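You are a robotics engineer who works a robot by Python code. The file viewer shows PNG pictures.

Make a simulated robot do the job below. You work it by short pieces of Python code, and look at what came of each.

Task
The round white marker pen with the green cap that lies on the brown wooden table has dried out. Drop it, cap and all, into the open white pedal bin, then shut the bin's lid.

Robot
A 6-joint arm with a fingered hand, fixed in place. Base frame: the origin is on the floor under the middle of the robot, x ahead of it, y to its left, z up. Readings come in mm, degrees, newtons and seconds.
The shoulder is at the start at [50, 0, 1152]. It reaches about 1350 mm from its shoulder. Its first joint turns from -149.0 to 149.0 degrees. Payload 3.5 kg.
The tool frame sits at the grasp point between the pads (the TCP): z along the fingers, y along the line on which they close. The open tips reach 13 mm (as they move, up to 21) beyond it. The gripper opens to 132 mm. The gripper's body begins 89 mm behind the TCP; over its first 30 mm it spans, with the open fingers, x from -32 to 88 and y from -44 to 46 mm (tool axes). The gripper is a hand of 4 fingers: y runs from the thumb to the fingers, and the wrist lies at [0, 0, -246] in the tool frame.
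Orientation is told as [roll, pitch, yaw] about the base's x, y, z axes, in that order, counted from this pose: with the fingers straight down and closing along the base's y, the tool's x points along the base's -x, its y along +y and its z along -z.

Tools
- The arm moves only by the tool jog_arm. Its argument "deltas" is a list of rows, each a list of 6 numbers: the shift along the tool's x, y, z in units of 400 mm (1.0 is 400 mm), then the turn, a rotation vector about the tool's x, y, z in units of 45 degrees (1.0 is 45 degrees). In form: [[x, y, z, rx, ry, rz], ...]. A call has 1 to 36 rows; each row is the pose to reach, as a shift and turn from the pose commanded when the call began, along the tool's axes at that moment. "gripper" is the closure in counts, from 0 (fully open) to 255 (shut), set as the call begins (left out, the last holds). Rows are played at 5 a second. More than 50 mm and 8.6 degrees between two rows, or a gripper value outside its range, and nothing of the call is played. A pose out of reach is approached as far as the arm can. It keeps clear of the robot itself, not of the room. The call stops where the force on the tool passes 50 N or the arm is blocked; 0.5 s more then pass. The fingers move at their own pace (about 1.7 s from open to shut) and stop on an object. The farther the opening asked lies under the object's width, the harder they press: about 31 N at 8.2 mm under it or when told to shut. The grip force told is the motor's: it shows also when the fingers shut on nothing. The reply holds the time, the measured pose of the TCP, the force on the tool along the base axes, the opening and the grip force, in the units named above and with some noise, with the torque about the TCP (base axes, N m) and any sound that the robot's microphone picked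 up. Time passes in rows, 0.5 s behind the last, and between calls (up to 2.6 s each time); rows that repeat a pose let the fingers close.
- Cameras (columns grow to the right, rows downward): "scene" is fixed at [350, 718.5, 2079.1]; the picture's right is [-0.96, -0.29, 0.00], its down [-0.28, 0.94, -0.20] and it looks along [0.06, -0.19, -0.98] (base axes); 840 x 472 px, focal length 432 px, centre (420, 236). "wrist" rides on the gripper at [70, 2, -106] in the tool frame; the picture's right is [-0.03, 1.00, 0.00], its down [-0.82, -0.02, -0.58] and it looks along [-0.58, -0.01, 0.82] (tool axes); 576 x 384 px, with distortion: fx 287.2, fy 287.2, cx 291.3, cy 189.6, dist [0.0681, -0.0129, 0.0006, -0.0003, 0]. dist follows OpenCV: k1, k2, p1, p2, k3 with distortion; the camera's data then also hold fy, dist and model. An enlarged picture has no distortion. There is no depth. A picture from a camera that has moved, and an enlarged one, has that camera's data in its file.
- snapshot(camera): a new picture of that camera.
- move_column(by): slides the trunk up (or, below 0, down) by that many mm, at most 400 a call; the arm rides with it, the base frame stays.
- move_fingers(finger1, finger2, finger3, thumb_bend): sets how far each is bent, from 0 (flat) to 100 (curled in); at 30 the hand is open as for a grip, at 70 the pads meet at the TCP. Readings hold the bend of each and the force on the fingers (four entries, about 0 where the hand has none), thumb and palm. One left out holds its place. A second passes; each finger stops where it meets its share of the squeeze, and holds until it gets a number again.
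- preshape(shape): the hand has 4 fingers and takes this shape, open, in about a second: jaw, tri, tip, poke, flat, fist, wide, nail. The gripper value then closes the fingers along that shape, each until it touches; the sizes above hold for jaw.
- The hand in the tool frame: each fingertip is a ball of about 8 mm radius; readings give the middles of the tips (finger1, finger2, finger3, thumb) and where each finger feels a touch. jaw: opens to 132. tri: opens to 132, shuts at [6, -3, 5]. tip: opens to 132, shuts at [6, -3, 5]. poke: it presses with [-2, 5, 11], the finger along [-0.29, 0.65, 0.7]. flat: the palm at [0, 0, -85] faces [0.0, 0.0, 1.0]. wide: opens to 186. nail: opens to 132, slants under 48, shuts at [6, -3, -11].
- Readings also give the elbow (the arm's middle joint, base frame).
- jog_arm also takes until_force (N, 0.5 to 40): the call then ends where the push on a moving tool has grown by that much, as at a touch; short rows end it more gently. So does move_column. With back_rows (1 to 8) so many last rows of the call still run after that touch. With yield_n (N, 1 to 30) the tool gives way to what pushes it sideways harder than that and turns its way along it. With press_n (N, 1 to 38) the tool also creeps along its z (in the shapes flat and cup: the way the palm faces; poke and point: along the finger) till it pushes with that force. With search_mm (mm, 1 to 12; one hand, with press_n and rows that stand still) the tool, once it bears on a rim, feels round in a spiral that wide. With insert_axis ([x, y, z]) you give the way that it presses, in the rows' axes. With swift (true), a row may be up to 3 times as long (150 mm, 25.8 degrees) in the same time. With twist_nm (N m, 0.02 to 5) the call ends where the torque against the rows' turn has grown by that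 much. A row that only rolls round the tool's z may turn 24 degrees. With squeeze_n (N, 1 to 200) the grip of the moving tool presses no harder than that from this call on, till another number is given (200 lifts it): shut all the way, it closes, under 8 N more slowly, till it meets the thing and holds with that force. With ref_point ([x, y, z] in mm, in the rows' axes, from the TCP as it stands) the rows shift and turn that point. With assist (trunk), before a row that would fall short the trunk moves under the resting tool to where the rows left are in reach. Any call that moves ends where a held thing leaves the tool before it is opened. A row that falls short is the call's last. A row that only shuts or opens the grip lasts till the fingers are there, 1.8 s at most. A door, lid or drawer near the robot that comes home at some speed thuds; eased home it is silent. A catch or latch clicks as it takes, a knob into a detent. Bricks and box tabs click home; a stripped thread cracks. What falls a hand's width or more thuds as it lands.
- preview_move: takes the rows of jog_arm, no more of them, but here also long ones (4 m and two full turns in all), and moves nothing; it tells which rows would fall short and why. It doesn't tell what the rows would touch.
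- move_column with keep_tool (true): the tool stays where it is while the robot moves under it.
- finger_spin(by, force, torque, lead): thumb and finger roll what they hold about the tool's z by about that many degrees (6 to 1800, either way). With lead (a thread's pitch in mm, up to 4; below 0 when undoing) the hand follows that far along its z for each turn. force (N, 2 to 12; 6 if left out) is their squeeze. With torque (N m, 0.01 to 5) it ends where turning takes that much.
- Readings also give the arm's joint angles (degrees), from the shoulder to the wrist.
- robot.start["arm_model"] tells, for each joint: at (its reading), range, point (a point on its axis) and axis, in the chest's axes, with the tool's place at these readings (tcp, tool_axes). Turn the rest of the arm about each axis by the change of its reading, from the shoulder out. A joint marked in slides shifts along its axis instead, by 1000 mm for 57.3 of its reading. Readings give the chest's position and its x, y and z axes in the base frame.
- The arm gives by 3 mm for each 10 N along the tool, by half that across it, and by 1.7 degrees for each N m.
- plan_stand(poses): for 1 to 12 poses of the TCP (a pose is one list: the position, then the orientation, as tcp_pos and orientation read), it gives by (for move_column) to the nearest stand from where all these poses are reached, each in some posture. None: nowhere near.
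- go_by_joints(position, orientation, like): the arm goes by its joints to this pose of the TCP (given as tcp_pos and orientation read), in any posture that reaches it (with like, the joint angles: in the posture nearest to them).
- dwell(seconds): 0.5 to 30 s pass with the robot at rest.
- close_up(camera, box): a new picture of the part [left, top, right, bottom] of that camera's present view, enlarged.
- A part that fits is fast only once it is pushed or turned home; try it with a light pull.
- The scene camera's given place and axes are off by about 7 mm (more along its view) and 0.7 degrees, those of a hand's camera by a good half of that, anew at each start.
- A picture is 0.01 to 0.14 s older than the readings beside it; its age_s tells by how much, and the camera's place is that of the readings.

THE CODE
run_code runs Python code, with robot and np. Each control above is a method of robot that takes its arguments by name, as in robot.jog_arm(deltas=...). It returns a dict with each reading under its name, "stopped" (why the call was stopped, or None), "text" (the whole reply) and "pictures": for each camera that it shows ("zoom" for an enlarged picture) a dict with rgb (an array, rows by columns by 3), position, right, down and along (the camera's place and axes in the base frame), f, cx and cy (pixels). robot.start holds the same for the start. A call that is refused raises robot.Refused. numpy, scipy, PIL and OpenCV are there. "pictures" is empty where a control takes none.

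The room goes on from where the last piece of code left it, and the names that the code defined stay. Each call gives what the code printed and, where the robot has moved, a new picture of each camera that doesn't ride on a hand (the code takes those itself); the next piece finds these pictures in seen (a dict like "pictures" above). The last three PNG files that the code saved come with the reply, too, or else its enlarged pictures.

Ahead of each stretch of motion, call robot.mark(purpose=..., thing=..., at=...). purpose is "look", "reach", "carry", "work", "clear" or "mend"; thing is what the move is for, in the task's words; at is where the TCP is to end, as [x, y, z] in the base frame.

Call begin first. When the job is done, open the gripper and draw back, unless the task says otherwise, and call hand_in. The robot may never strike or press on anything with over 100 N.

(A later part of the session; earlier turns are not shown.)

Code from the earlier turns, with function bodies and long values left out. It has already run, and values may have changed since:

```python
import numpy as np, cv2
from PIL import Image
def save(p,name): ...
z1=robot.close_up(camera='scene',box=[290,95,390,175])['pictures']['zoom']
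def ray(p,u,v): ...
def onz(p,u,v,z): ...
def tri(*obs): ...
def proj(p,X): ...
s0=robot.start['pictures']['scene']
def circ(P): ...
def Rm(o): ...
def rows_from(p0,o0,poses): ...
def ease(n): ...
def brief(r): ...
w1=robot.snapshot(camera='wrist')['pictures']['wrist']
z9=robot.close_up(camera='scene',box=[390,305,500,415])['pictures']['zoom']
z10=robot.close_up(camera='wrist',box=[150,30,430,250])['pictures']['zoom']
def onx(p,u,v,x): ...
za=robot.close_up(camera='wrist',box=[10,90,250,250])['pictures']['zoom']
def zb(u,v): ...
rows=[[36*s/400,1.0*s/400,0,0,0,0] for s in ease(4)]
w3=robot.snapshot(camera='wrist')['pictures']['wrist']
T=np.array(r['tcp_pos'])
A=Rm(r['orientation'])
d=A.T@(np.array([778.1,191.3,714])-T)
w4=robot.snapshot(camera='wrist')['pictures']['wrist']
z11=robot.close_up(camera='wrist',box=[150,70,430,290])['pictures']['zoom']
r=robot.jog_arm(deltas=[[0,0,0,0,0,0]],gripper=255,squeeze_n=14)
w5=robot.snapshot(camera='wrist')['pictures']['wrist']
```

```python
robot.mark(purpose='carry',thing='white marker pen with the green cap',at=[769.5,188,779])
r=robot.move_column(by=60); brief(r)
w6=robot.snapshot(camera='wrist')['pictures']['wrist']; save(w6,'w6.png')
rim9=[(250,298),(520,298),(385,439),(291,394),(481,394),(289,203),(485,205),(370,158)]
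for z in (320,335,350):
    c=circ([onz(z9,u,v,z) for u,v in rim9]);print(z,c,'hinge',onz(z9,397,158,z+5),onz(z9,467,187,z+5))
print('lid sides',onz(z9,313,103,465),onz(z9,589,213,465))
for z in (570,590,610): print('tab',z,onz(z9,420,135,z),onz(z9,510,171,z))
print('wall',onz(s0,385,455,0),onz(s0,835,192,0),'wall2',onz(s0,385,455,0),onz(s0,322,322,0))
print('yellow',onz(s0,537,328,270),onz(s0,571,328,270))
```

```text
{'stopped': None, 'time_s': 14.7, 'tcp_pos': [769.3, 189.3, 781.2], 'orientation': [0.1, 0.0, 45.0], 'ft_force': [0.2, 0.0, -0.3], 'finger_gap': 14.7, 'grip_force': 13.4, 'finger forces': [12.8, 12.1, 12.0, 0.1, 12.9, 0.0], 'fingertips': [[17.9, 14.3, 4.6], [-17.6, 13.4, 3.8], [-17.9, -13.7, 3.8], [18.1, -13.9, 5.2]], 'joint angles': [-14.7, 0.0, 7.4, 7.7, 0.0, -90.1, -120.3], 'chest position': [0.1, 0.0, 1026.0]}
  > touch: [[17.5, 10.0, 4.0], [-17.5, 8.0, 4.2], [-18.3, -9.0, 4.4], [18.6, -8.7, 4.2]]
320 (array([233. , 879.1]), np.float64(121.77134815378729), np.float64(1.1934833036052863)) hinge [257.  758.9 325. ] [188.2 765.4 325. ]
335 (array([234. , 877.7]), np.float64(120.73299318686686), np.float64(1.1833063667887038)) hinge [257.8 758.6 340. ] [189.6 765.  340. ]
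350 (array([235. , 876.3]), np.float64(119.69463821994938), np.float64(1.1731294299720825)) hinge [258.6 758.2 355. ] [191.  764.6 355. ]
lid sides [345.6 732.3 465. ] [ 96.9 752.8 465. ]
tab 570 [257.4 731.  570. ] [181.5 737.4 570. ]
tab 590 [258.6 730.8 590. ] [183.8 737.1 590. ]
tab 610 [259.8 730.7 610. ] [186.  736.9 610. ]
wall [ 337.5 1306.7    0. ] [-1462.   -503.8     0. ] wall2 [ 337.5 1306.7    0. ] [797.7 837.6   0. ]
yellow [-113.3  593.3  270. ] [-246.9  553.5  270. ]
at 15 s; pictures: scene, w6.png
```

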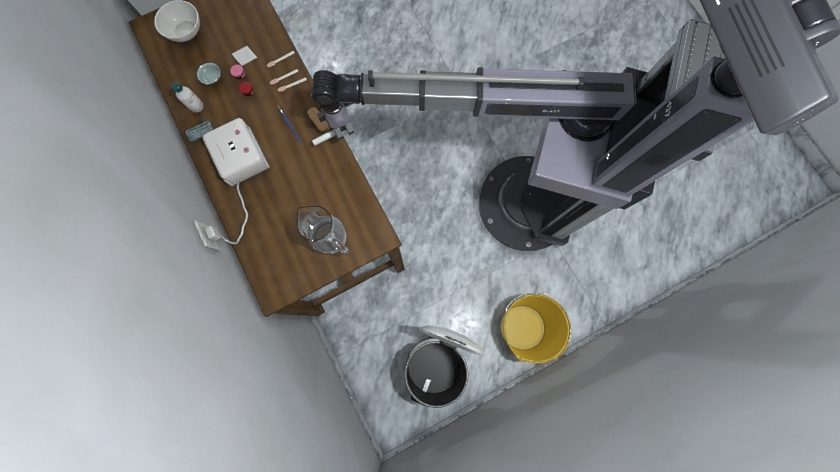

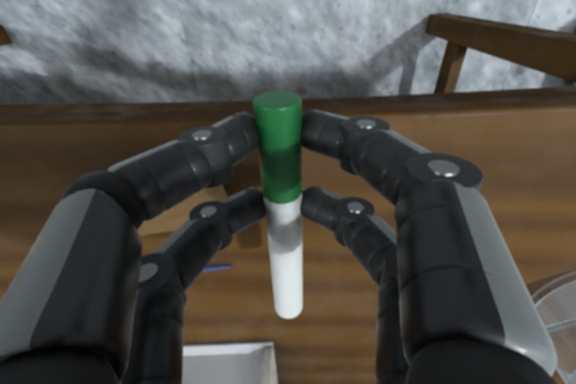

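```python
pa=np.array(r['tcp_pos']);oa=[0,0,45]
pb=np.array([198,880,pa[2]])
dv=(pb-pa)/np.linalg.norm(pb-pa);nrm=np.array([-dv[1],dv[0],0])
poses=[(pa+(pb-pa)*s+nrm*60*np.sin(np.pi*s),[0,0,45-50*s]) for s in ease(32)]
ends=[p+Rm(o)@np.array([-102,0,0]) for p,o in poses]
print('pen end to jug body, handle',min(np.linalg.norm(e[:2]-[715,530])-65 for e in ends),min(np.linalg.norm(e[:2]-[632,571]) for e in ends),'min radius',min(np.linalg.norm(p[:2]-[50,0]) for p,o in poses))
rows=rows_from(pa,oa,poses)
pv=robot.preview_move(deltas=rows)['text'];print(pv)
if pv.startswith('every'):
    robot.mark(purpose='carry',thing='white marker pen with the green cap, to the white pedal bin',at=[198,880,440])
    r=robot.jog_arm(deltas=rows); brief(r)
    w7=robot.snapshot(camera='wrist')['pictures']['wrist']; save(w7,'w7.png')
    z12=robot.close_up(camera='wrist',box=[100,0,420,200])['pictures']['zoom']; save(z12,'z12.png')
    z13=robot.close_up(camera='scene',box=[380,290,520,430])['pictures']['zoom']; save(z13,'z13.png')
```

```text
pen end to jug body, handle 64.53529330263311 99.5838260700556 min radius 619.5901703364964
every row is in reach
fingertips at the last pose, as now bent (base frame): [[181.0, 895.0, 776.0], [217.0, 892.0, 777.0], [214.0, 864.0, 777.0], [179.0, 867.0, 776.0]]
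{'stopped': None, 'time_s': 21.5, 'tcp_pos': [197.4, 879.4, 780.3], 'orientation': [0.0, -0.1, -4.9], 'ft_force': [0.0, -0.2, -0.7], 'finger_gap': 14.8, 'grip_force': 14.2, 'finger forces': [12.4, 11.9, 11.8, 0.1, 12.5, 0.1], 'fingertips': [[17.9, 14.3, 4.6], [-17.6, 13.4, 3.8], [-17.9, -13.7, 3.8], [18.1, -13.9, 5.2]], 'joint angles': [-80.5, 0.0, 11.7, 11.9, 0.0, -90.0, -4.6], 'chest position': [0.0, 0.0, 1026.0]}
  > touch: [[17.9, 9.1, 3.6], [-19.1, 8.9, 3.6], [-17.5, -8.0, 4.4], [18.0, -9.4, 2.9]]
at 21 s; pictures: scene, w7.png, z12.png, z13.png
```

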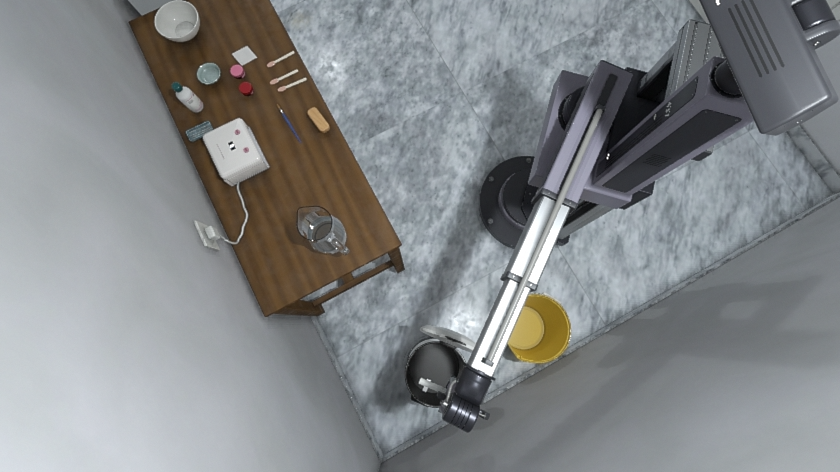

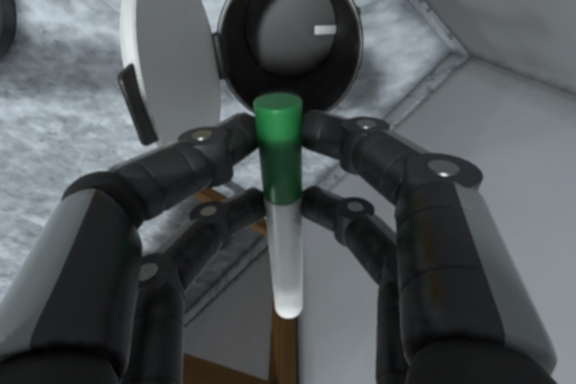

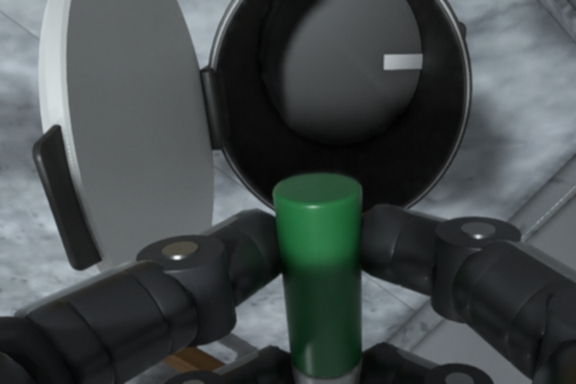

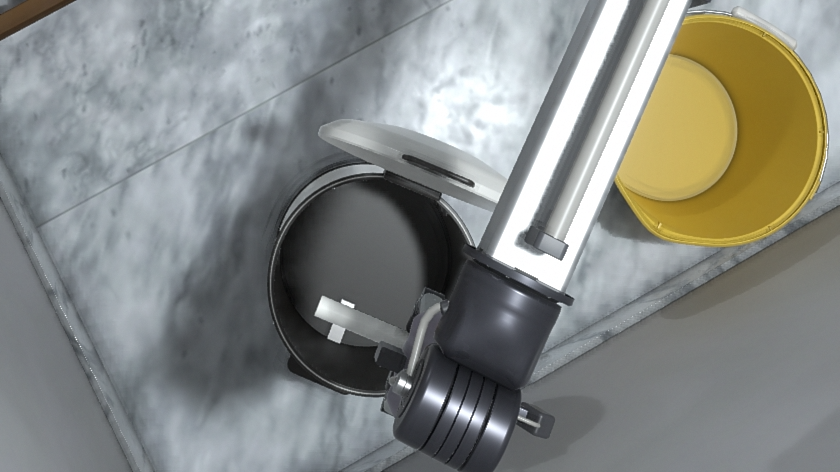

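```python
print('tab ends',tri((z12,37,148),(z9,509,171)),tri((z12,75,266),(z9,421,136)))
print('hinge',tri((z12,208,68),(z9,467,187)),tri((z12,218,149),(z9,397,158)))
rimw=[(216,40),(233,3),(230,165),(270,207),(420,197),(455,145),(470,80),(458,25)]
for z in (310,325,340,355): print(z,circ([onz(z12,u,v,z) for u,v in rimw]))
for z in (580,595,610): print(z,onz(z12,37,148,z),onz(z12,75,266,z),np.linalg.norm(onz(z12,37,148,z)-onz(z12,75,266,z)))
# arm housing width from the scene picture
print('housing',np.linalg.norm(onz(z13,440,330,1026)-onz(z13,532,370,1026)),'flange',np.linalg.norm(onz(z13,464,250,1026)-onz(z13,574,302,1026)),onz(z13,519,276,1026),'tube',np.linalg.norm(onz(z13,500,200,1026)-onz(z13,583,238,1026)))
```

```text
tab ends (array([184. , 735. , 620.8]), [4.3342034466244215, 4.3342034466242945]) (array([252.6, 726. , 612.4]), [8.235735790260115, 8.235735790260192])
hinge (array([186.8, 762.1, 349.3]), [4.554510920547815, 4.554510920547763]) (array([255.4, 755.1, 353.2]), [4.417778656475852, 4.417778656476005])
310 (array([234.7, 872.2]), np.float64(129.7959573239051), np.float64(1.1045553244788564))
325 (array([231.9, 872.5]), np.float64(126.41409288086292), np.float64(1.07577587360654))
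340 (array([229.2, 872.9]), np.float64(123.03222843782386), np.float64(1.046996422734229))
355 (array([226.4, 873.3]), np.float64(119.65036399478673), np.float64(1.0182169718619434))
580 [188.1 709.1 580. ] [260.1 701.  580. ] 72.48425926203376
595 [185.2 717.8 595. ] [253.7 710.1 595. ] 68.92762239932355
610 [182.3 726.5 610. ] [247.3 719.2 610. ] 65.37098553661336
housing 67.84165466316303 flange 82.9416580953278 [ 186.2  781.9 1026. ] tube 62.74214504279972
at 21 s; pictures: none, as the robot has not moved
```

```python
robot.mark(purpose='carry',thing='white marker pen with the green cap, to the white pedal bin',at=[198,880,465])
r=robot.move_column(by=465-r['tcp_pos'][2]); brief(r)
w8=robot.snapshot(camera='wrist')['pictures']['wrist']; save(w8,'w8.png')
z14=robot.close_up(camera='scene',box=[380,290,520,430])['pictures']['zoom']; save(z14,'z14.png')
```

```text
{'stopped': None, 'time_s': 25.5, 'tcp_pos': [198.0, 880.9, 462.8], 'orientation': [0.0, -0.1, -4.9], 'ft_force': [-0.5, 0.3, -0.7], 'finger_gap': 14.8, 'grip_force': 14.1, 'finger forces': [12.4, 11.9, 11.8, 0.0, 12.6, 0.0], 'fingertips': [[17.9, 14.3, 4.6], [-17.6, 13.4, 3.8], [-17.9, -13.7, 3.8], [18.1, -13.9, 5.2]], 'joint angles': [-80.5, 0.0, 11.7, 11.9, 0.0, -90.0, -4.6], 'chest position': [-0.1, 0.1, 710.5]}
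  > touch: [[17.6, 9.1, 4.6], [-17.5, 8.5, 4.6], [-18.4, -8.9, 3.8], [18.7, -9.2, 2.9]]
at 26 s; pictures: scene, w8.png, z14.png
```

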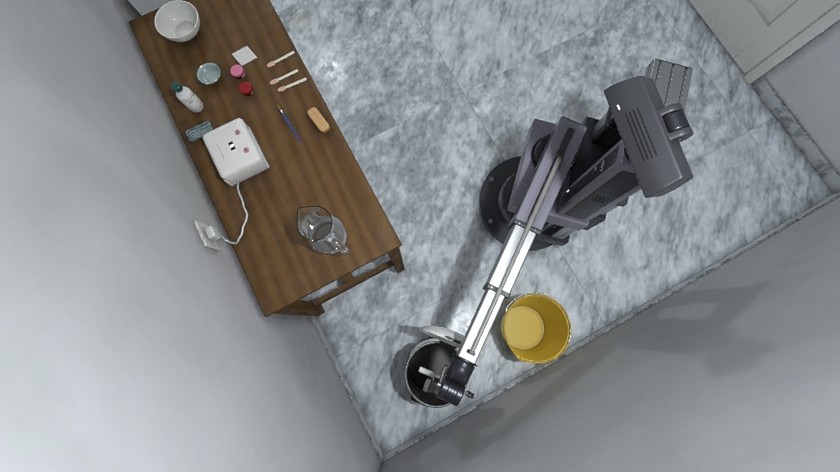

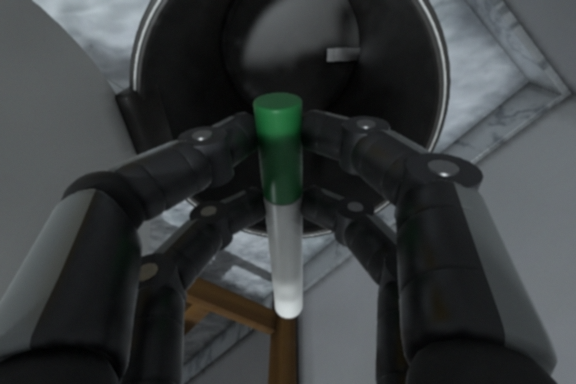

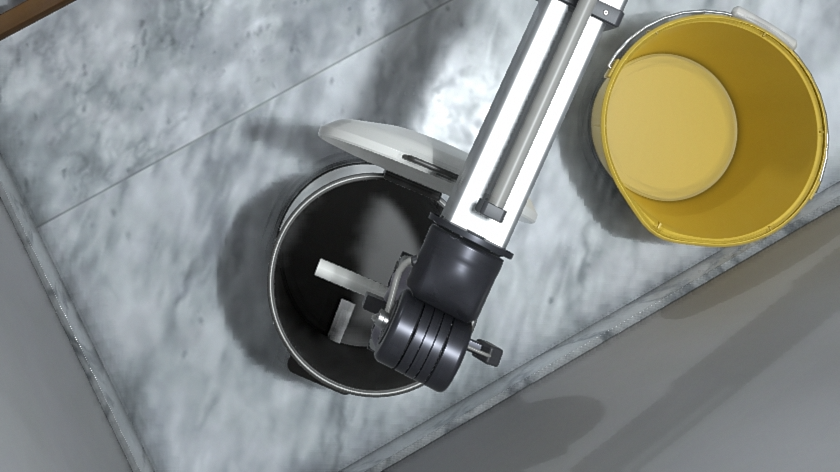

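```python
rim8=[(131,80),(140,30),(155,0),(428,0),(447,60),(448,110),(435,155),(380,211),(320,235),(250,232),(190,205)]
for z in (330,340,350): print(z,circ([onz(w8,u,v,z) for u,v in rim8]))
robot.mark(purpose='clear',thing='white marker pen with the green cap, dropped into the bin',at=[198,881,463])
r=robot.jog_arm(deltas=[[0,0,0,0,0,0]],gripper=0); print(r['text'])
w9=robot.snapshot(camera='wrist')['pictures']['wrist']; save(w9,'w9.png')
z15=robot.close_up(camera='scene',box=[390,320,490,420])['pictures']['zoom']; save(z15,'z15.png')
z16=robot.close_up(camera='wrist',box=[200,0,380,120])['pictures']['zoom']; save(z16,'z16.png')
```

```text
330 (array([236.3, 873.8]), np.float64(133.7045186717796), np.float64(1.4030235156082533))
340 (array([231.9, 874.3]), np.float64(128.16121358587853), np.float64(1.344855044811884))
350 (array([227.5, 874.8]), np.float64(122.61790849998522), np.float64(1.286686574015514))
time_s: 27.7
tcp_pos: [198.0, 881.0, 462.8]
orientation: [0.0, -0.1, -4.9]
ft_force: [0.8, 0.1, -0.1]
mean force: [-0.25, 0.0, -0.14]
wrist_torque: [0.0, -0.01, 0.0]
finger_gap: 131.9
grip_force: 0.0
shape: jaw
bend: [30.0, 30.0, 30.0, 30.0]
finger forces: [0.1, 0.0, 0.0, 0.1, 0.0, 0.0]
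fingertips: [[18.3, 74.6, 4.4], [-18.6, 74.3, 5.8], [-18.6, -73.9, 5.1], [17.8, -74.6, 4.7]]
joint angles: [-80.5, 0.0, 11.7, 11.9, 0.0, -90.0, -4.6]
elbow: [180.3, 779.7, 709.5]
joints allow a turn about the tool's z of: [170.0, -160.0]
trunk travel left (down, up): [-376.0, 594.0]
chest position: [-0.1, 0.1, 710.5]
chest axes: [[1.0, 0.0, 0.0], [0.0, 1.0, 0.0], [0.0, 0.0, 1.0]]
heard: thud, thud
at 28 s; pictures: scene, w9.png, z15.png, z16.png
```

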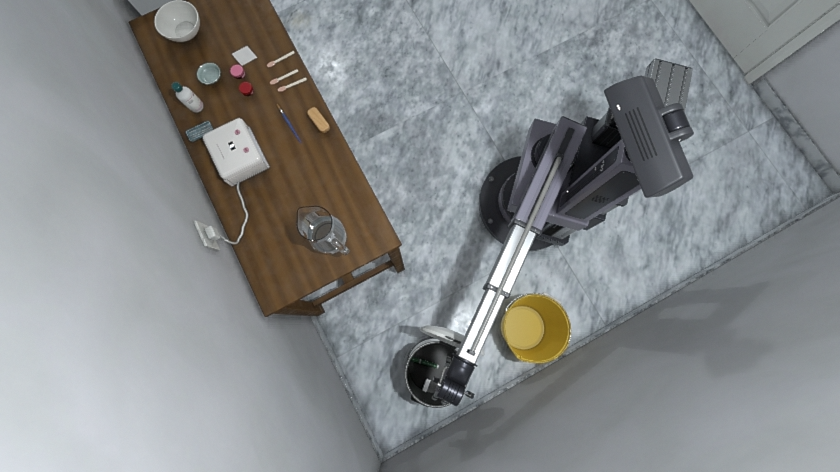

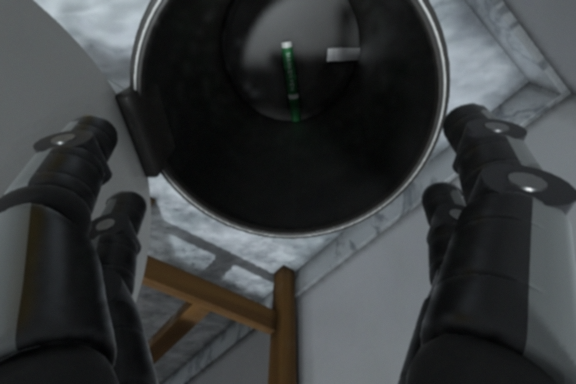

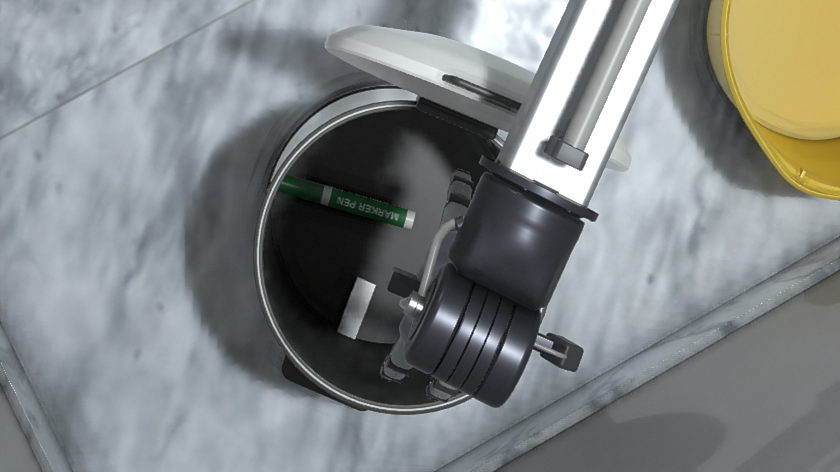

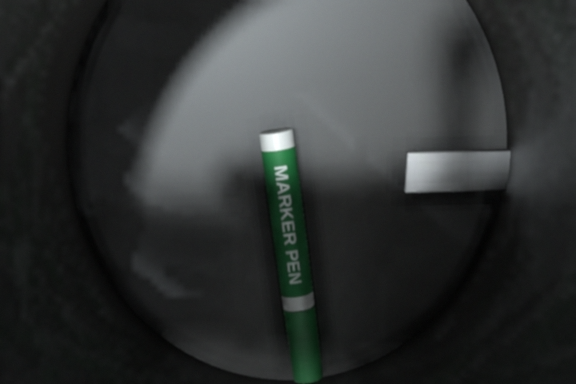

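```python
from scipy.optimize import least_squares
Image.fromarray(z12['rgb'][0:300,0:260]).resize((780,900),Image.BICUBIC).save('l1.png')
Image.fromarray(np.clip(w9['rgb'][0:300,0:200].astype(float)*1.5,0,255).astype(np.uint8)).resize((600,900),Image.BICUBIC).save('l2.png')
obs=[(z12,72,0),(z12,65,60),(z12,68,120),(z12,80,190),(z12,100,250),(z12,178,0),(z12,198,55),(z12,213,170),(z12,212,215),(w9,33,0),(w9,80,45),(w9,112,88),(w9,148,190),(w9,148,240)]
def res(x):
    c=x[:3];yaw,t,R=x[3:]
    f=np.array([-np.sin(yaw),np.cos(yaw),0]);n=f*np.cos(t)+np.array([0,0,1.])*np.sin(t)
    ex=np.array([np.cos(yaw),np.sin(yaw),0]);ey=np.cross(ex,n)
    th=np.linspace(0,2*np.pi,1500)
    P=c+R*(np.outer(np.cos(th),ex)+np.outer(np.sin(th),ey))
    out=[]
    for p,u,v in obs:
        o,d=ray(p,u,v);Q=P-o;dist=np.linalg.norm(Q-np.outer(Q@d,d),axis=1)
        X=o+d*((c-o)@n)/(d@n);out.append(dist.min()*np.sign(np.linalg.norm(X-c)-R))
    out+= [(R-123)/2,(yaw+0.087)*50]
    return np.array(out)
sol=least_squares(res,[217,742,480,-0.087,0.11,123],diff_step=None,x_scale=[1,1,1,.01,.01,1],jac='3-point')
x=sol.x;print(x[:3],np.degrees(x[3:5]),x[5],res(x))
f=np.array([-np.sin(x[3]),np.cos(x[3]),0]);n=f*np.cos(x[4])+np.array([0,0,1.])*np.sin(x[4])
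for off in (0,5,10):
    for u,v in ((33,150),(70,266),(55,126),(97,262)):
        o,d=ray(z12,u,v);print(off,o+d*((x[:3]-off*n-o)@n)/(d@n),end=' ')
    print()
```

```text
[216.  743.7 479.9] [-6.3  4.1] 123.2670915681829 [-0.5 -0.1 -0.2  0.2  0.5 -0.7  0.5 -0.1  0.4  0.4  0.2 -0.2 -0.4 -0.2
  0.1 -1.1]
0 [178.8 736.8 631.6] 0 [237.3 730.3 632.6] 0 [173.6 739.1 608.4] 0 [247.6 731.1 607. ] 
5 [180.4 732.2 623.7] 5 [240.7 725.5 624.8] 5 [175.  734.5 599.8] 5 [251.2 726.2 598.4] 
10 [181.9 727.6 615.8] 10 [244.  720.7 616.9] 10 [176.4 729.9 591.2] 10 [254.9 721.4 589.7]
at 28 s; pictures: l1.png, l2.png
```

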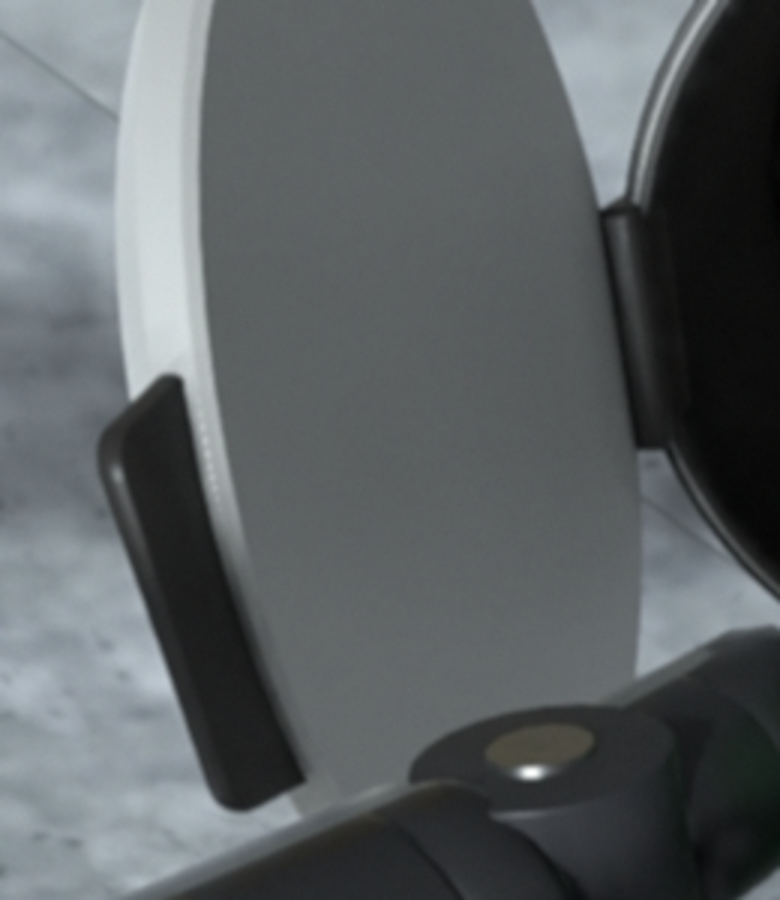

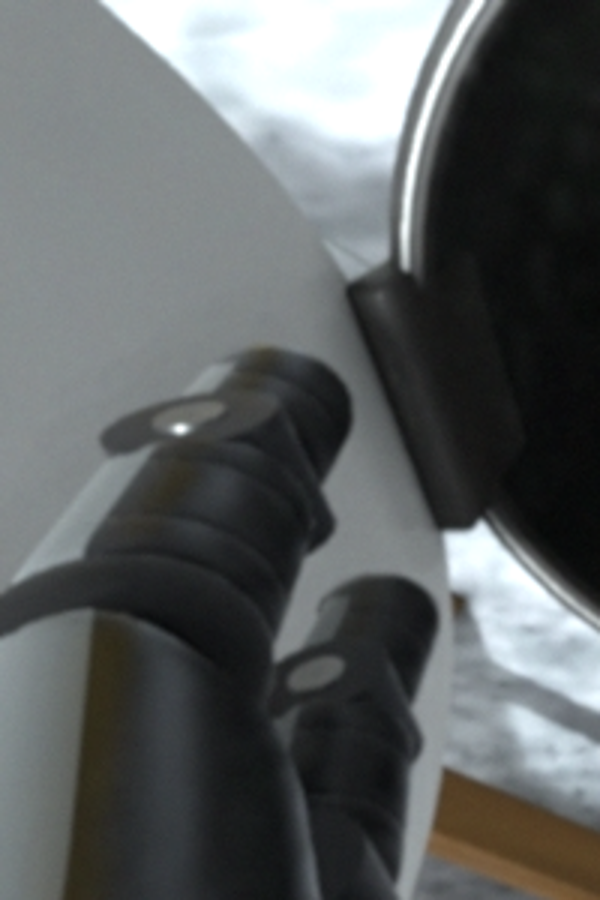

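```python
from scipy.interpolate import PchipInterpolator
C=np.array([228,877,0.]);yw=np.radians(-5.5);fv=np.array([-np.sin(yw),np.cos(yw),0]);ev=np.array([np.cos(yw),np.sin(yw),0])
def lid_path(pstart):
    Wz=pstart[2]+246
    s0_=(pstart-C)@fv;l0=(pstart-C)@ev
    kt=[-1,0,5,9,14,15,28,29]
    S=PchipInterpolator(kt,[s0_,s0_,-58,-122,-122,-118,20,20])
    P=PchipInterpolator([-1,0,5,8,14,29],[0,0,-31,-31,0,0])
    L=PchipInterpolator([-1,0,9,29],[l0,l0,-3,-3])
    out=[]
    for k in range(1,29):
        ph=float(P(k));p=C+fv*float(S(k))+ev*float(L(k));p[2]=Wz-246*np.cos(np.radians(ph))
        out.append((p,[ph,0,-5]))
    return out
ps=np.array([198,881,595.])
pl=lid_path(ps);prev=(ps,[0,0,-5])
for k,(p,o) in enumerate(pl):
    A=Rm(o);bt=p+A@np.array([0,-74,5]);ft=p+A@np.array([0,74,5]);W=p+A@np.array([0,0,-246])
    print(k+1,p,round(o[0],1),'back tip',round((bt-C)@fv),round(bt[2]),'front',round((ft-C)@fv),round(ft[2]),'wrist',round((W-C)@fv),round(W[2]),'step',round(np.linalg.norm(p-prev[0])),round(abs(o[0]-prev[1][0]),1));prev=(p,o)
pc=np.array(r['tcp_pos'])
print(robot.preview_move(deltas=rows_from(pc,[0,0,-4.9],lid_path(pc)))['text'])
```

```text
1 [198.6 877.  595.4] -3.2 back tip -77 595 front 71 586 wrist 11 841 step 4 3.2
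2 [200.1 866.5 599.4] -10.9 back tip -87 609 front 59 581 wrist 33 841 step 11 7.7
3 [202.3 852.  610. ] -20.1 back tip -99 631 front 40 580 wrist 57 841 step 18 9.2
4 [205.1 835.9 623.3] -27.8 back tip -111 653 front 20 584 wrist 72 841 step 21 7.7
5 [208.1 820.6 630.1] -31.0 back tip -124 664 front 3 588 wrist 69 841 step 17 3.2
6 [210.7 802.6 630.1] -31.0 back tip -142 664 front -15 588 wrist 51 841 step 18 0.0
7 [212.3 781.2 630.1] -31.0 back tip -163 664 front -36 588 wrist 30 841 step 21 0.0
8 [213.1 763.3 630.1] -31.0 back tip -181 664 front -54 588 wrist 12 841 step 18 0.0
9 [213.3 755.8 625.2] -28.7 back tip -189 656 front -59 585 wrist -4 841 step 9 2.3
10 [213.3 755.8 614.5] -23.0 back tip -192 639 front -56 581 wrist -26 841 step 11 5.7
11 [213.3 755.8 603.9] -15.5 back tip -195 619 front -52 579 wrist -56 841 step 11 7.5
12 [213.3 755.8 597.4] -8.0 back tip -196 603 front -49 582 wrist -88 841 step 7 7.5
13 [213.3 755.8 595.2] -2.3 back tip -196 593 front -48 587 wrist -112 841 step 2 5.7
14 [213.3 755.8 595. ] 0.0 back tip -196 590 front -48 590 wrist -122 841 step 0 2.3
15 [213.7 759.8 595. ] 0.0 back tip -192 590 front -44 590 wrist -118 841 step 4 0.0
16 [214.3 766.5 595. ] 0.0 back tip -185 590 front -37 590 wrist -111 841 step 7 0.0
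17 [215.3 775.9 595. ] 0.0 back tip -176 590 front -28 590 wrist -102 841 step 9 0.0
18 [216.4 787.5 595. ] 0.0 back tip -164 590 front -16 590 wrist -90 841 step 12 0.0
19 [217.6 800.7 595. ] 0.0 back tip -151 590 front -3 590 wrist -77 841 step 13 0.0
20 [219.  814.9 595. ] 0.0 back tip -137 590 front 11 590 wrist -63 841 step 14 0.0
21 [220.4 829.5 595. ] 0.0 back tip -122 590 front 26 590 wrist -48 841 step 15 0.0
22 [221.8 844.1 595. ] 0.0 back tip -107 590 front 41 590 wrist -33 841 step 15 0.0
23 [223.1 857.9 595. ] 0.0 back tip -93 590 front 55 590 wrist -19 841 step 14 0.0
24 [224.4 870.5 595. ] 0.0 back tip -81 590 front 67 590 wrist -7 841 step 13 0.0
25 [225.4 881.4 595. ] 0.0 back tip -70 590 front 78 590 wrist 4 841 step 11 0.0
26 [226.2 889.8 595. ] 0.0 back tip -61 590 front 87 590 wrist 13 841 step 8 0.0
27 [226.7 895.2 595. ] 0.0 back tip -56 590 front 92 590 wrist 18 841 step 5 0.0
28 [226.9 897.2 595. ] 0.0 back tip -54 590 front 94 590 wrist 20 841 step 2 0.0
would fall short: row 4, 5, 6, 7, 8, 9 (row 4: joint 5 at its end (1 is at the shoulder); short by 6.0 mm and 3.0 degrees; another posture of the arm reaches the last pose; with assist the robot looks for a place from which the rows are in reach)
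fingertips at the last pose, as now bent (base frame): [[215.0, 971.0, 459.0], [251.0, 968.0, 458.0], [238.0, 821.0, 459.0], [202.0, 824.0, 459.0]]
at 28 s; pictures: scene
```

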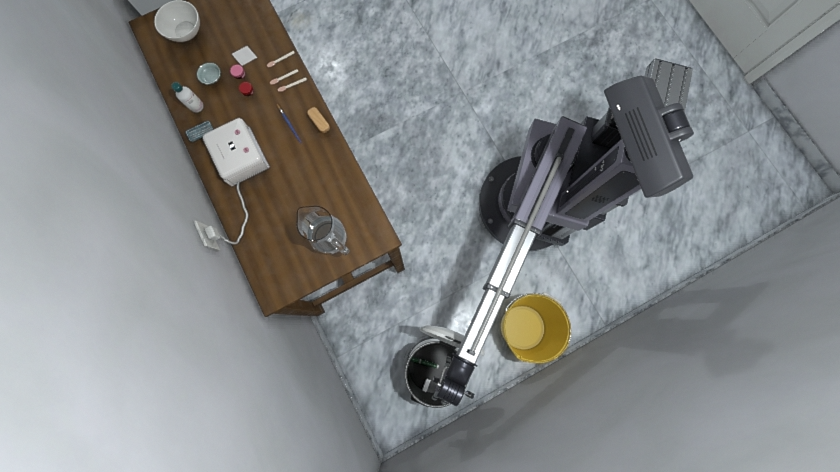

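```python
def lid_path(pstart):
    Wz=pstart[2]+246
    s0_=(pstart-C)@fv;l0=(pstart-C)@ev
    S=PchipInterpolator([-1,0,5,10,14,15,29,30],[s0_,s0_,-52,-124,-124,-121,22,22])
    P=PchipInterpolator([-1,0,5,9,16,22,30],[0,0,-23.5,-23.5,7,12,12])
    L=PchipInterpolator([-1,0,10,30],[l0,l0,-3,-3])
    out=[]
    for k in range(1,30):
        ph=float(P(k));p=C+fv*float(S(k))+ev*float(L(k));p[2]=Wz-246*np.cos(np.radians(ph))
        out.append((p,[ph,0,-5]))
    return out
robot.mark(purpose='reach',thing="the bin's lid",at=[213,754,604])
r=robot.move_column(by=604-r['tcp_pos'][2]); brief(r)
ps=np.array(r['tcp_pos']);pl=lid_path(ps);prev=(ps,[0,0,-5])
for k,(p,o) in enumerate(pl):
    A=Rm(o);bt=p+A@np.array([0,-74,5]);ft=p+A@np.array([0,74,5]);W=p+A@np.array([0,0,-246])
    print(k+1,p,round(o[0],1),'back tip',round((bt-C)@fv),round(bt[2]),'front',round((ft-C)@fv),round(ft[2]),'wrist',round((W-C)@fv),round(W[2]),'step',round(np.linalg.norm(p-prev[0])),round(abs(o[0]-prev[1][0]),1));prev=(p,o)
rows=rows_from(ps,[0,0,-5],pl)
print(robot.preview_move(deltas=rows)['text'])
w10=robot.snapshot(camera='wrist')['pictures']['wrist']; save(w10,'w10.png')
```

```text
{'stopped': None, 'time_s': 29.7, 'tcp_pos': [198.0, 880.5, 606.3], 'orientation': [0.0, -0.1, -4.9], 'ft_force': [0.0, -0.2, -0.1], 'finger_gap': 131.9, 'grip_force': 0.0, 'finger forces': [0.0, 0.0, 0.0, 0.1, 0.0, 0.0], 'fingertips': [[18.3, 74.6, 4.4], [-18.6, 74.3, 5.8], [-18.6, -73.9, 5.1], [17.8, -74.6, 4.7]], 'joint angles': [-80.5, 0.0, 11.7, 11.9, 0.0, -90.0, -4.6], 'chest position': [1.8, 1.3, 854.1]}
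1 [198.4 876.9 606.5] -2.4 back tip -77 605 front 71 598 wrist 8 852 step 4 2.4
2 [199.6 867.6 608.9] -8.3 back tip -86 615 front 60 593 wrist 23 852 step 10 5.8
3 [201.4 854.7 614.9] -15.2 back tip -97 630 front 45 591 wrist 40 852 step 14 7.0
4 [203.8 840.4 622.7] -21.1 back tip -110 645 front 29 591 wrist 50 852 step 16 5.8
5 [206.5 826.8 626.7] -23.5 back tip -122 652 front 14 593 wrist 46 852 step 14 2.4
6 [209.  811.2 626.7] -23.5 back tip -137 652 front -1 593 wrist 31 852 step 16 0.0
7 [210.9 792.1 626.7] -23.5 back tip -156 652 front -20 593 wrist 12 852 step 19 0.0
8 [212.2 773.5 626.7] -23.5 back tip -174 652 front -39 593 wrist -6 852 step 19 0.0
9 [212.9 759.4 626.7] -23.5 back tip -188 652 front -53 593 wrist -20 852 step 14 0.0
10 [213.1 753.9 624.2] -22.0 back tip -194 647 front -57 592 wrist -32 852 step 6 1.5
11 [213.1 753.9 618.4] -18.0 back tip -196 636 front -55 591 wrist -48 852 step 6 4.0
12 [213.1 753.9 612.1] -12.5 back tip -197 623 front -53 591 wrist -71 852 step 6 5.5
13 [213.1 753.9 607.8] -6.4 back tip -198 611 front -51 595 wrist -97 852 step 4 6.2
14 [213.1 753.9 606.3] -0.4 back tip -198 602 front -50 601 wrist -122 852 step 2 5.9
15 [213.4 756.8 607. ] 4.3 back tip -194 596 front -47 608 wrist -139 852 step 3 4.8
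16 [213.9 762.4 608.1] 7.0 back tip -188 594 front -41 612 wrist -145 852 step 6 2.7
17 [214.7 770.6 608.9] 8.3 back tip -180 593 front -33 615 wrist -143 852 step 8 1.3
18 [215.7 781.  609.7] 9.5 back tip -169 593 front -23 617 wrist -137 852 step 11 1.2
19 [216.9 793.2 610.4] 10.5 back tip -156 592 front -11 619 wrist -129 852 step 12 1.0
20 [218.2 806.6 611.1] 11.3 back tip -143 592 front 3 621 wrist -119 852 step 13 0.8
21 [219.6 820.7 611.5] 11.8 back tip -128 591 front 17 622 wrist -107 852 step 14 0.5
22 [220.9 835.  611.7] 12.0 back tip -114 591 front 31 622 wrist -94 852 step 14 0.2
23 [222.3 849.  611.7] 12.0 back tip -100 591 front 45 622 wrist -80 852 step 14 0.0
24 [223.6 862.3 611.7] 12.0 back tip -86 591 front 58 622 wrist -66 852 step 13 0.0
25 [224.7 874.2 611.7] 12.0 back tip -74 591 front 70 622 wrist -54 852 step 12 0.0
26 [225.7 884.4 611.7] 12.0 back tip -64 591 front 81 622 wrist -44 852 step 10 0.0
27 [226.5 892.3 611.7] 12.0 back tip -56 591 front 88 622 wrist -36 852 step 8 0.0
28 [226.9 897.4 611.7] 12.0 back tip -51 591 front 94 622 wrist -31 852 step 5 0.0
29 [227.1 899.2 611.7] 12.0 back tip -49 591 front 95 622 wrist -29 852 step 2 0.0
every row is in reach
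fingertips at the last pose, as now bent (base frame): [[215.0, 973.0, 621.0], [251.0, 970.0, 620.0], [238.0, 826.0, 590.0], [203.0, 829.0, 590.0]]
at 30 s; pictures: scene, w10.png
```

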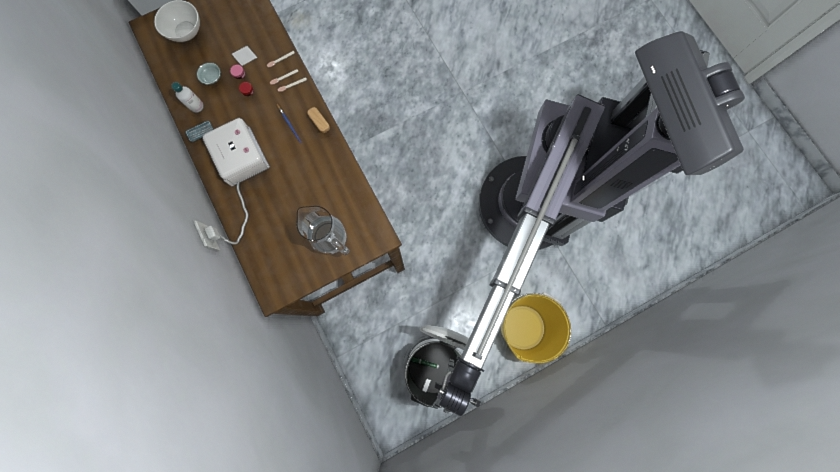

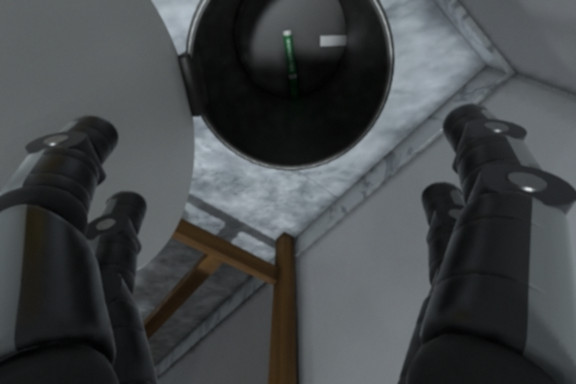

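```python
Wz=ps[2]+246;s0_=(ps-C)@fv;l0=(ps-C)@ev
S=PchipInterpolator([-1,0,5,10,13,17,18],[s0_,s0_,-52,-122,-122,-116,-116])
P=PchipInterpolator([-1,0,5,9,17,18],[0,0,-23.5,-23.5,10,10])
L=PchipInterpolator([-1,0,10,18],[l0,l0,-3,-3])
def pose(s,ph,l):
    p=C+fv*float(s)+ev*float(l);p[2]=Wz-246*np.cos(np.radians(float(ph)));return (p,[float(ph),0,-5])
pl=[pose(S(k),P(k),L(k)) for k in range(1,18)]
for p,o in pl:
    bt=p+Rm(o)@np.array([0,-74,5]);print(round(o[0],1),round((bt-C)@fv),round(bt[2]),end=' | ')
rows=rows_from(ps,[0,0,-5],pl)
pv=robot.preview_move(deltas=rows)['text'];print(pv)
if pv.startswith('every'):
    robot.mark(purpose='reach',thing="the bin's lid",at=[float(v) for v in pl[-1][0]])
    r=robot.jog_arm(deltas=rows); brief(r)
    w11=robot.snapshot(camera='wrist')['pictures']['wrist']; save(w11,'w11.png')
```

```text
-2.4 -77 605 | -8.3 -86 615 | -15.2 -98 630 | -21.1 -110 645 | -23.5 -122 652 | -23.5 -137 652 | -23.5 -155 652 | -23.5 -173 652 | -23.5 -186 652 | -22.1 -192 647 | -18.3 -194 637 | -12.9 -195 624 | -6.8 -196 612 | -0.6 -195 602 | 4.8 -192 596 | 8.6 -189 593 | 10.0 -188 592 | every row is in reach
fingertips at the last pose, as now bent (base frame): [[202.0, 836.0, 617.0], [238.0, 833.0, 616.0], [225.0, 688.0, 591.0], [189.0, 691.0, 591.0]]
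{'stopped': None, 'time_s': 33.5, 'tcp_pos': [214.9, 761.5, 607.9], 'orientation': [9.9, 0.1, -4.9], 'ft_force': [-1.1, -0.5, 0.0], 'finger_gap': 131.9, 'grip_force': 0.2, 'finger forces': [0.0, 0.0, 0.0, 0.1, 0.0, 0.0], 'fingertips': [[18.3, 74.6, 4.4], [-18.6, 74.3, 5.8], [-18.6, -73.9, 5.1], [17.8, -74.6, 4.7]], 'joint angles': [-77.4, 0.0, 7.3, 7.5, 1.3, -80.2, -7.7], 'chest position': [0.2, 0.1, 851.8]}
at 33 s; pictures: scene, w11.png
```

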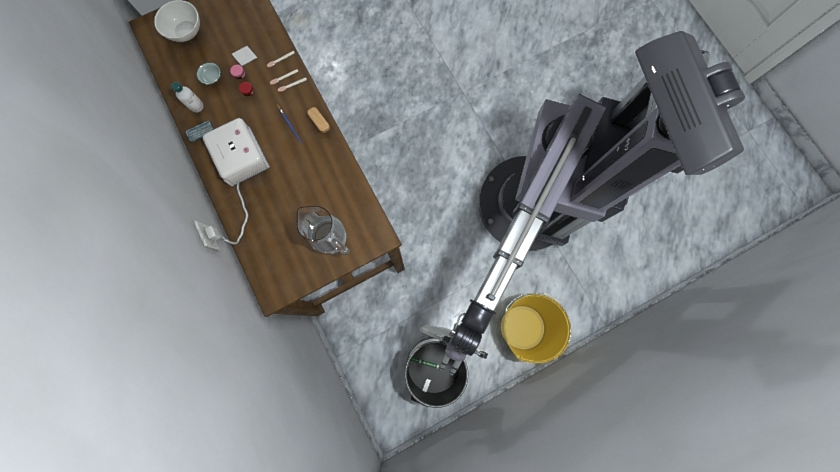

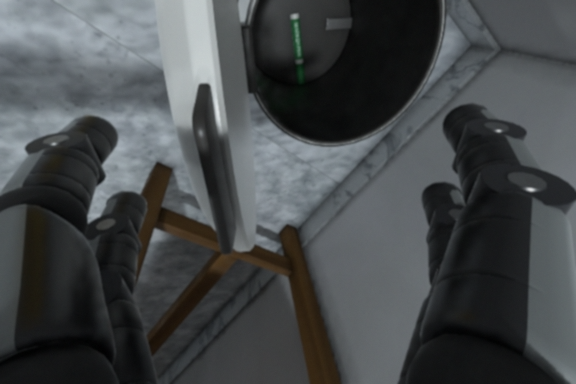

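```python
pst,ost=pl[-1]
pl2=[pose(-116+146*s,10,-3) for s in ease(16)]
rows=rows_from(pst,ost,pl2)
pv=robot.preview_move(deltas=rows)['text'];print(pv)
if pv.startswith('every'):
    robot.mark(purpose='work',thing="the bin's lid",at=[float(v) for v in pl2[-1][0]])
    r=robot.jog_arm(deltas=rows); print(r['text'])
    w12=robot.snapshot(camera='wrist')['pictures']['wrist']; save(w12,'w12.png')
    z17=robot.close_up(camera='scene',box=[380,300,510,430])['pictures']['zoom']; save(z17,'z17.png')
```

```text
every row is in reach
fingertips at the last pose, as now bent (base frame): [[216.0, 981.0, 617.0], [252.0, 979.0, 616.0], [239.0, 833.0, 591.0], [203.0, 836.0, 591.0]]
time_s: 37.0
tcp_pos: [226.7, 905.1, 609.8]
orientation: [9.8, 0.1, -4.9]
ft_force: [-0.1, 0.1, 0.5]
wrist_torque: [0.0, -0.01, 0.01]
finger_gap: 131.5
grip_force: 0.0
shape: jaw
bend: [30.0, 30.0, 30.0, 30.0]
finger forces: [0.1, 0.0, 0.0, 0.1, 0.1, 0.0]
fingertips: [[18.3, 74.6, 4.4], [-18.6, 74.3, 5.8], [-18.6, -73.9, 5.1], [17.8, -74.6, 4.7]]
joint angles: [-78.6, 0.0, 11.4, 11.6, 1.1, -80.2, -6.5]
elbow: [205.1, 766.1, 852.3]
joints allow a turn about the tool's z of: [170.0, -160.0]
trunk travel left (down, up): [-517.0, 453.0]
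chest position: [0.2, -0.0, 851.8]
chest axes: [[1.0, 0.0, 0.0], [0.0, 1.0, 0.0], [0.0, 0.0, 1.0]]
at 38 s; pictures: scene, w12.png, z17.png
```

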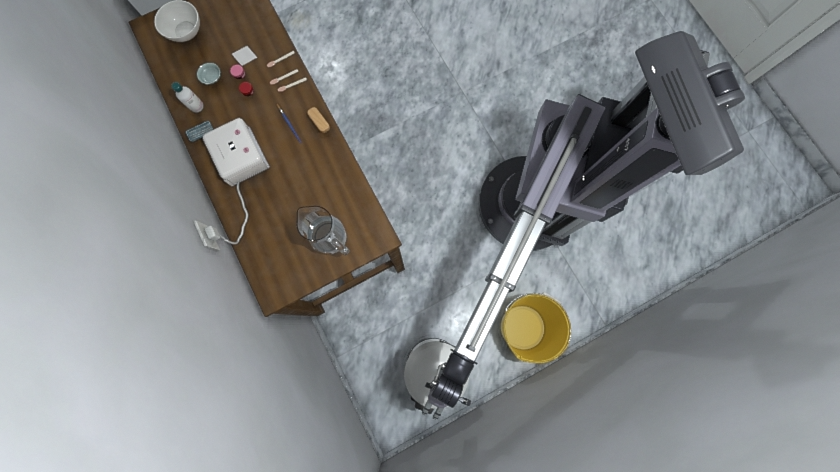

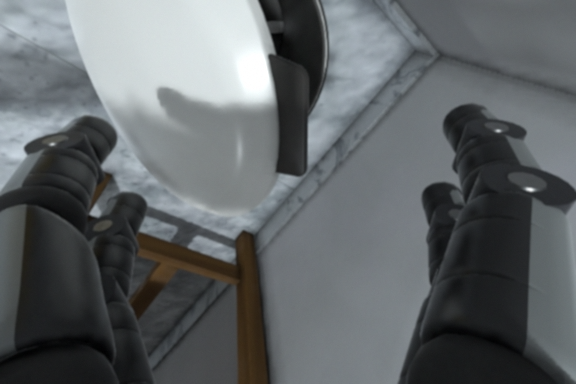

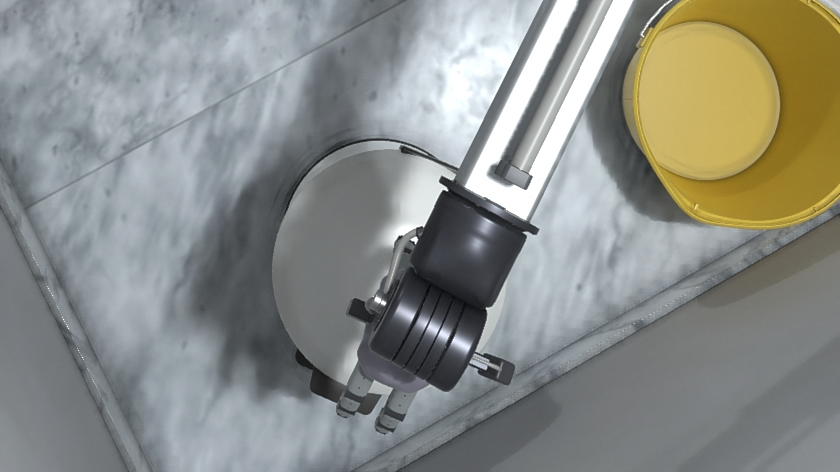

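```python
r=robot.dwell(seconds=1.5); brief(r)
w13=robot.snapshot(camera='wrist')['pictures']['wrist']; save(w13,'w13.png')
z18=robot.close_up(camera='scene',box=[380,300,510,430])['pictures']['zoom']; save(z18,'z18.png')
z19=robot.close_up(camera='wrist',box=[70,0,370,200])['pictures']['zoom']; save(z19,'z19.png')
```

```text
{'stopped': None, 'time_s': 39.4, 'tcp_pos': [226.8, 905.0, 609.8], 'orientation': [9.8, 0.1, -4.9], 'ft_force': [0.0, -0.8, 0.3], 'finger_gap': 131.5, 'grip_force': 0.1, 'finger forces': [0.0, 0.1, 0.0, 0.0, 0.1, 0.0], 'fingertips': [[18.3, 74.6, 4.4], [-18.6, 74.3, 5.8], [-18.6, -73.9, 5.1], [17.8, -74.6, 4.7]], 'joint angles': [-78.6, 0.0, 11.4, 11.6, 1.1, -80.2, -6.5], 'chest position': [0.2, -0.0, 851.8]}
at 39 s; pictures: scene, w13.png, z18.png, z19.png
```

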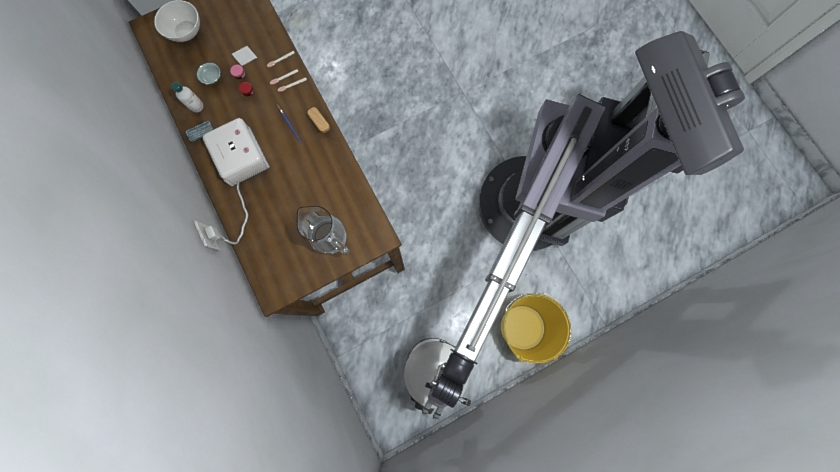

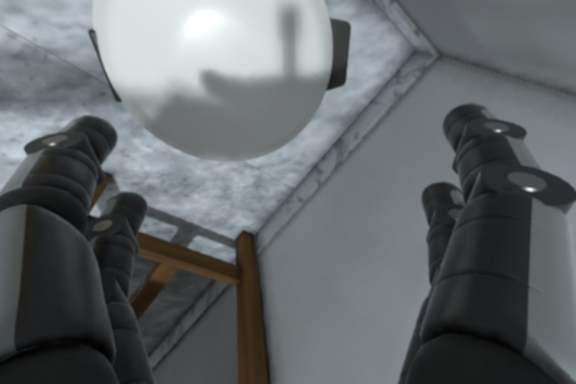

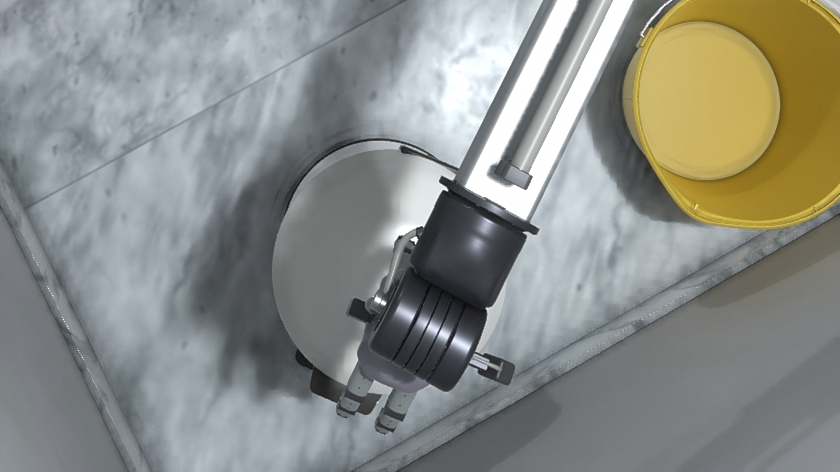

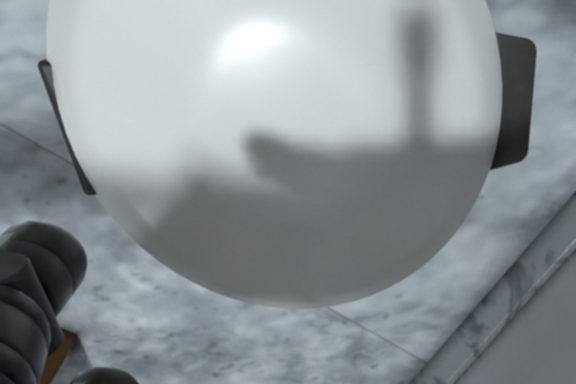

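```python
out=[(46,30),(58,120),(95,192),(150,255),(220,295),(295,307),(370,293),(430,255),(475,200),(500,110),(493,20)]
for z in (352,358,365): print(z,circ([onz(z19,u,v,z) for u,v in out]))
print('tab corner',tri((z19,526,160),(z18,311,390)))
for z in (355,362,370,380): print(z,'tab',onz(z19,536,42,z),onz(z19,526,160,z),(onz(z19,531,100,z)-C)@fv, 'root width',np.linalg.norm(onz(z19,497,33,z)-onz(z19,491,168,z)))
print('lid front edge s',[(round(z),round((onz(z19,501,100,z)-C)@fv,1)) for z in (352,358,365,380)])
print('hinge',onz(z19,40,63,357),onz(z19,88,194,357))
z20=robot.close_up(camera='scene',box=[120,0,420,280])['pictures']['zoom']; save(z20,'z20.png')
s1=seen['scene']['rgb'].astype(float);d=np.abs(cv2.GaussianBlur(s1-s0['rgb'].astype(float),(0,0),1)).max(2)
Image.fromarray(np.clip(d*4,0,255).astype(np.uint8)).save('diff.png')
```

```text
352 (array([228.5, 873.5]), np.float64(126.85516053058166), np.float64(0.8497481665978163))
358 (array([227.4, 873.9]), np.float64(124.76011246236234), np.float64(0.8357143405598487))
365 (array([226. , 874.4]), np.float64(122.31588971610657), np.float64(0.8193415435155929))
tab corner (array([ 280.2, 1019.2,  340. ]), [0.9145004939975023, 0.9145004939973781])
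355 tab [ 208.3 1021.2  355. ] [ 275.  1015.2  355. ] 141.78235213077258 root width 75.91960057887184
362 tab [ 207.3 1018.8  362. ] [ 272.8 1012.9  362. ] 139.27277958598967 root width 74.44461527758925
370 tab [ 206.2 1016.   370. ] [ 270.2 1010.2  370. ] 136.40469667766635 root width 72.75891779040919
380 tab [ 204.8 1012.6  380. ] [ 266.9 1006.9  380. ] 132.81959304226208 root width 70.65179593143417
lid front edge s [(352, np.float64(123.6)), (358, np.float64(121.8)), (365, np.float64(119.6)), (380, np.float64(115.1))]
hinge [183.6 753.8 357. ] [251.9 747.8 357. ]
at 39 s; pictures: z20.png, diff.png
```

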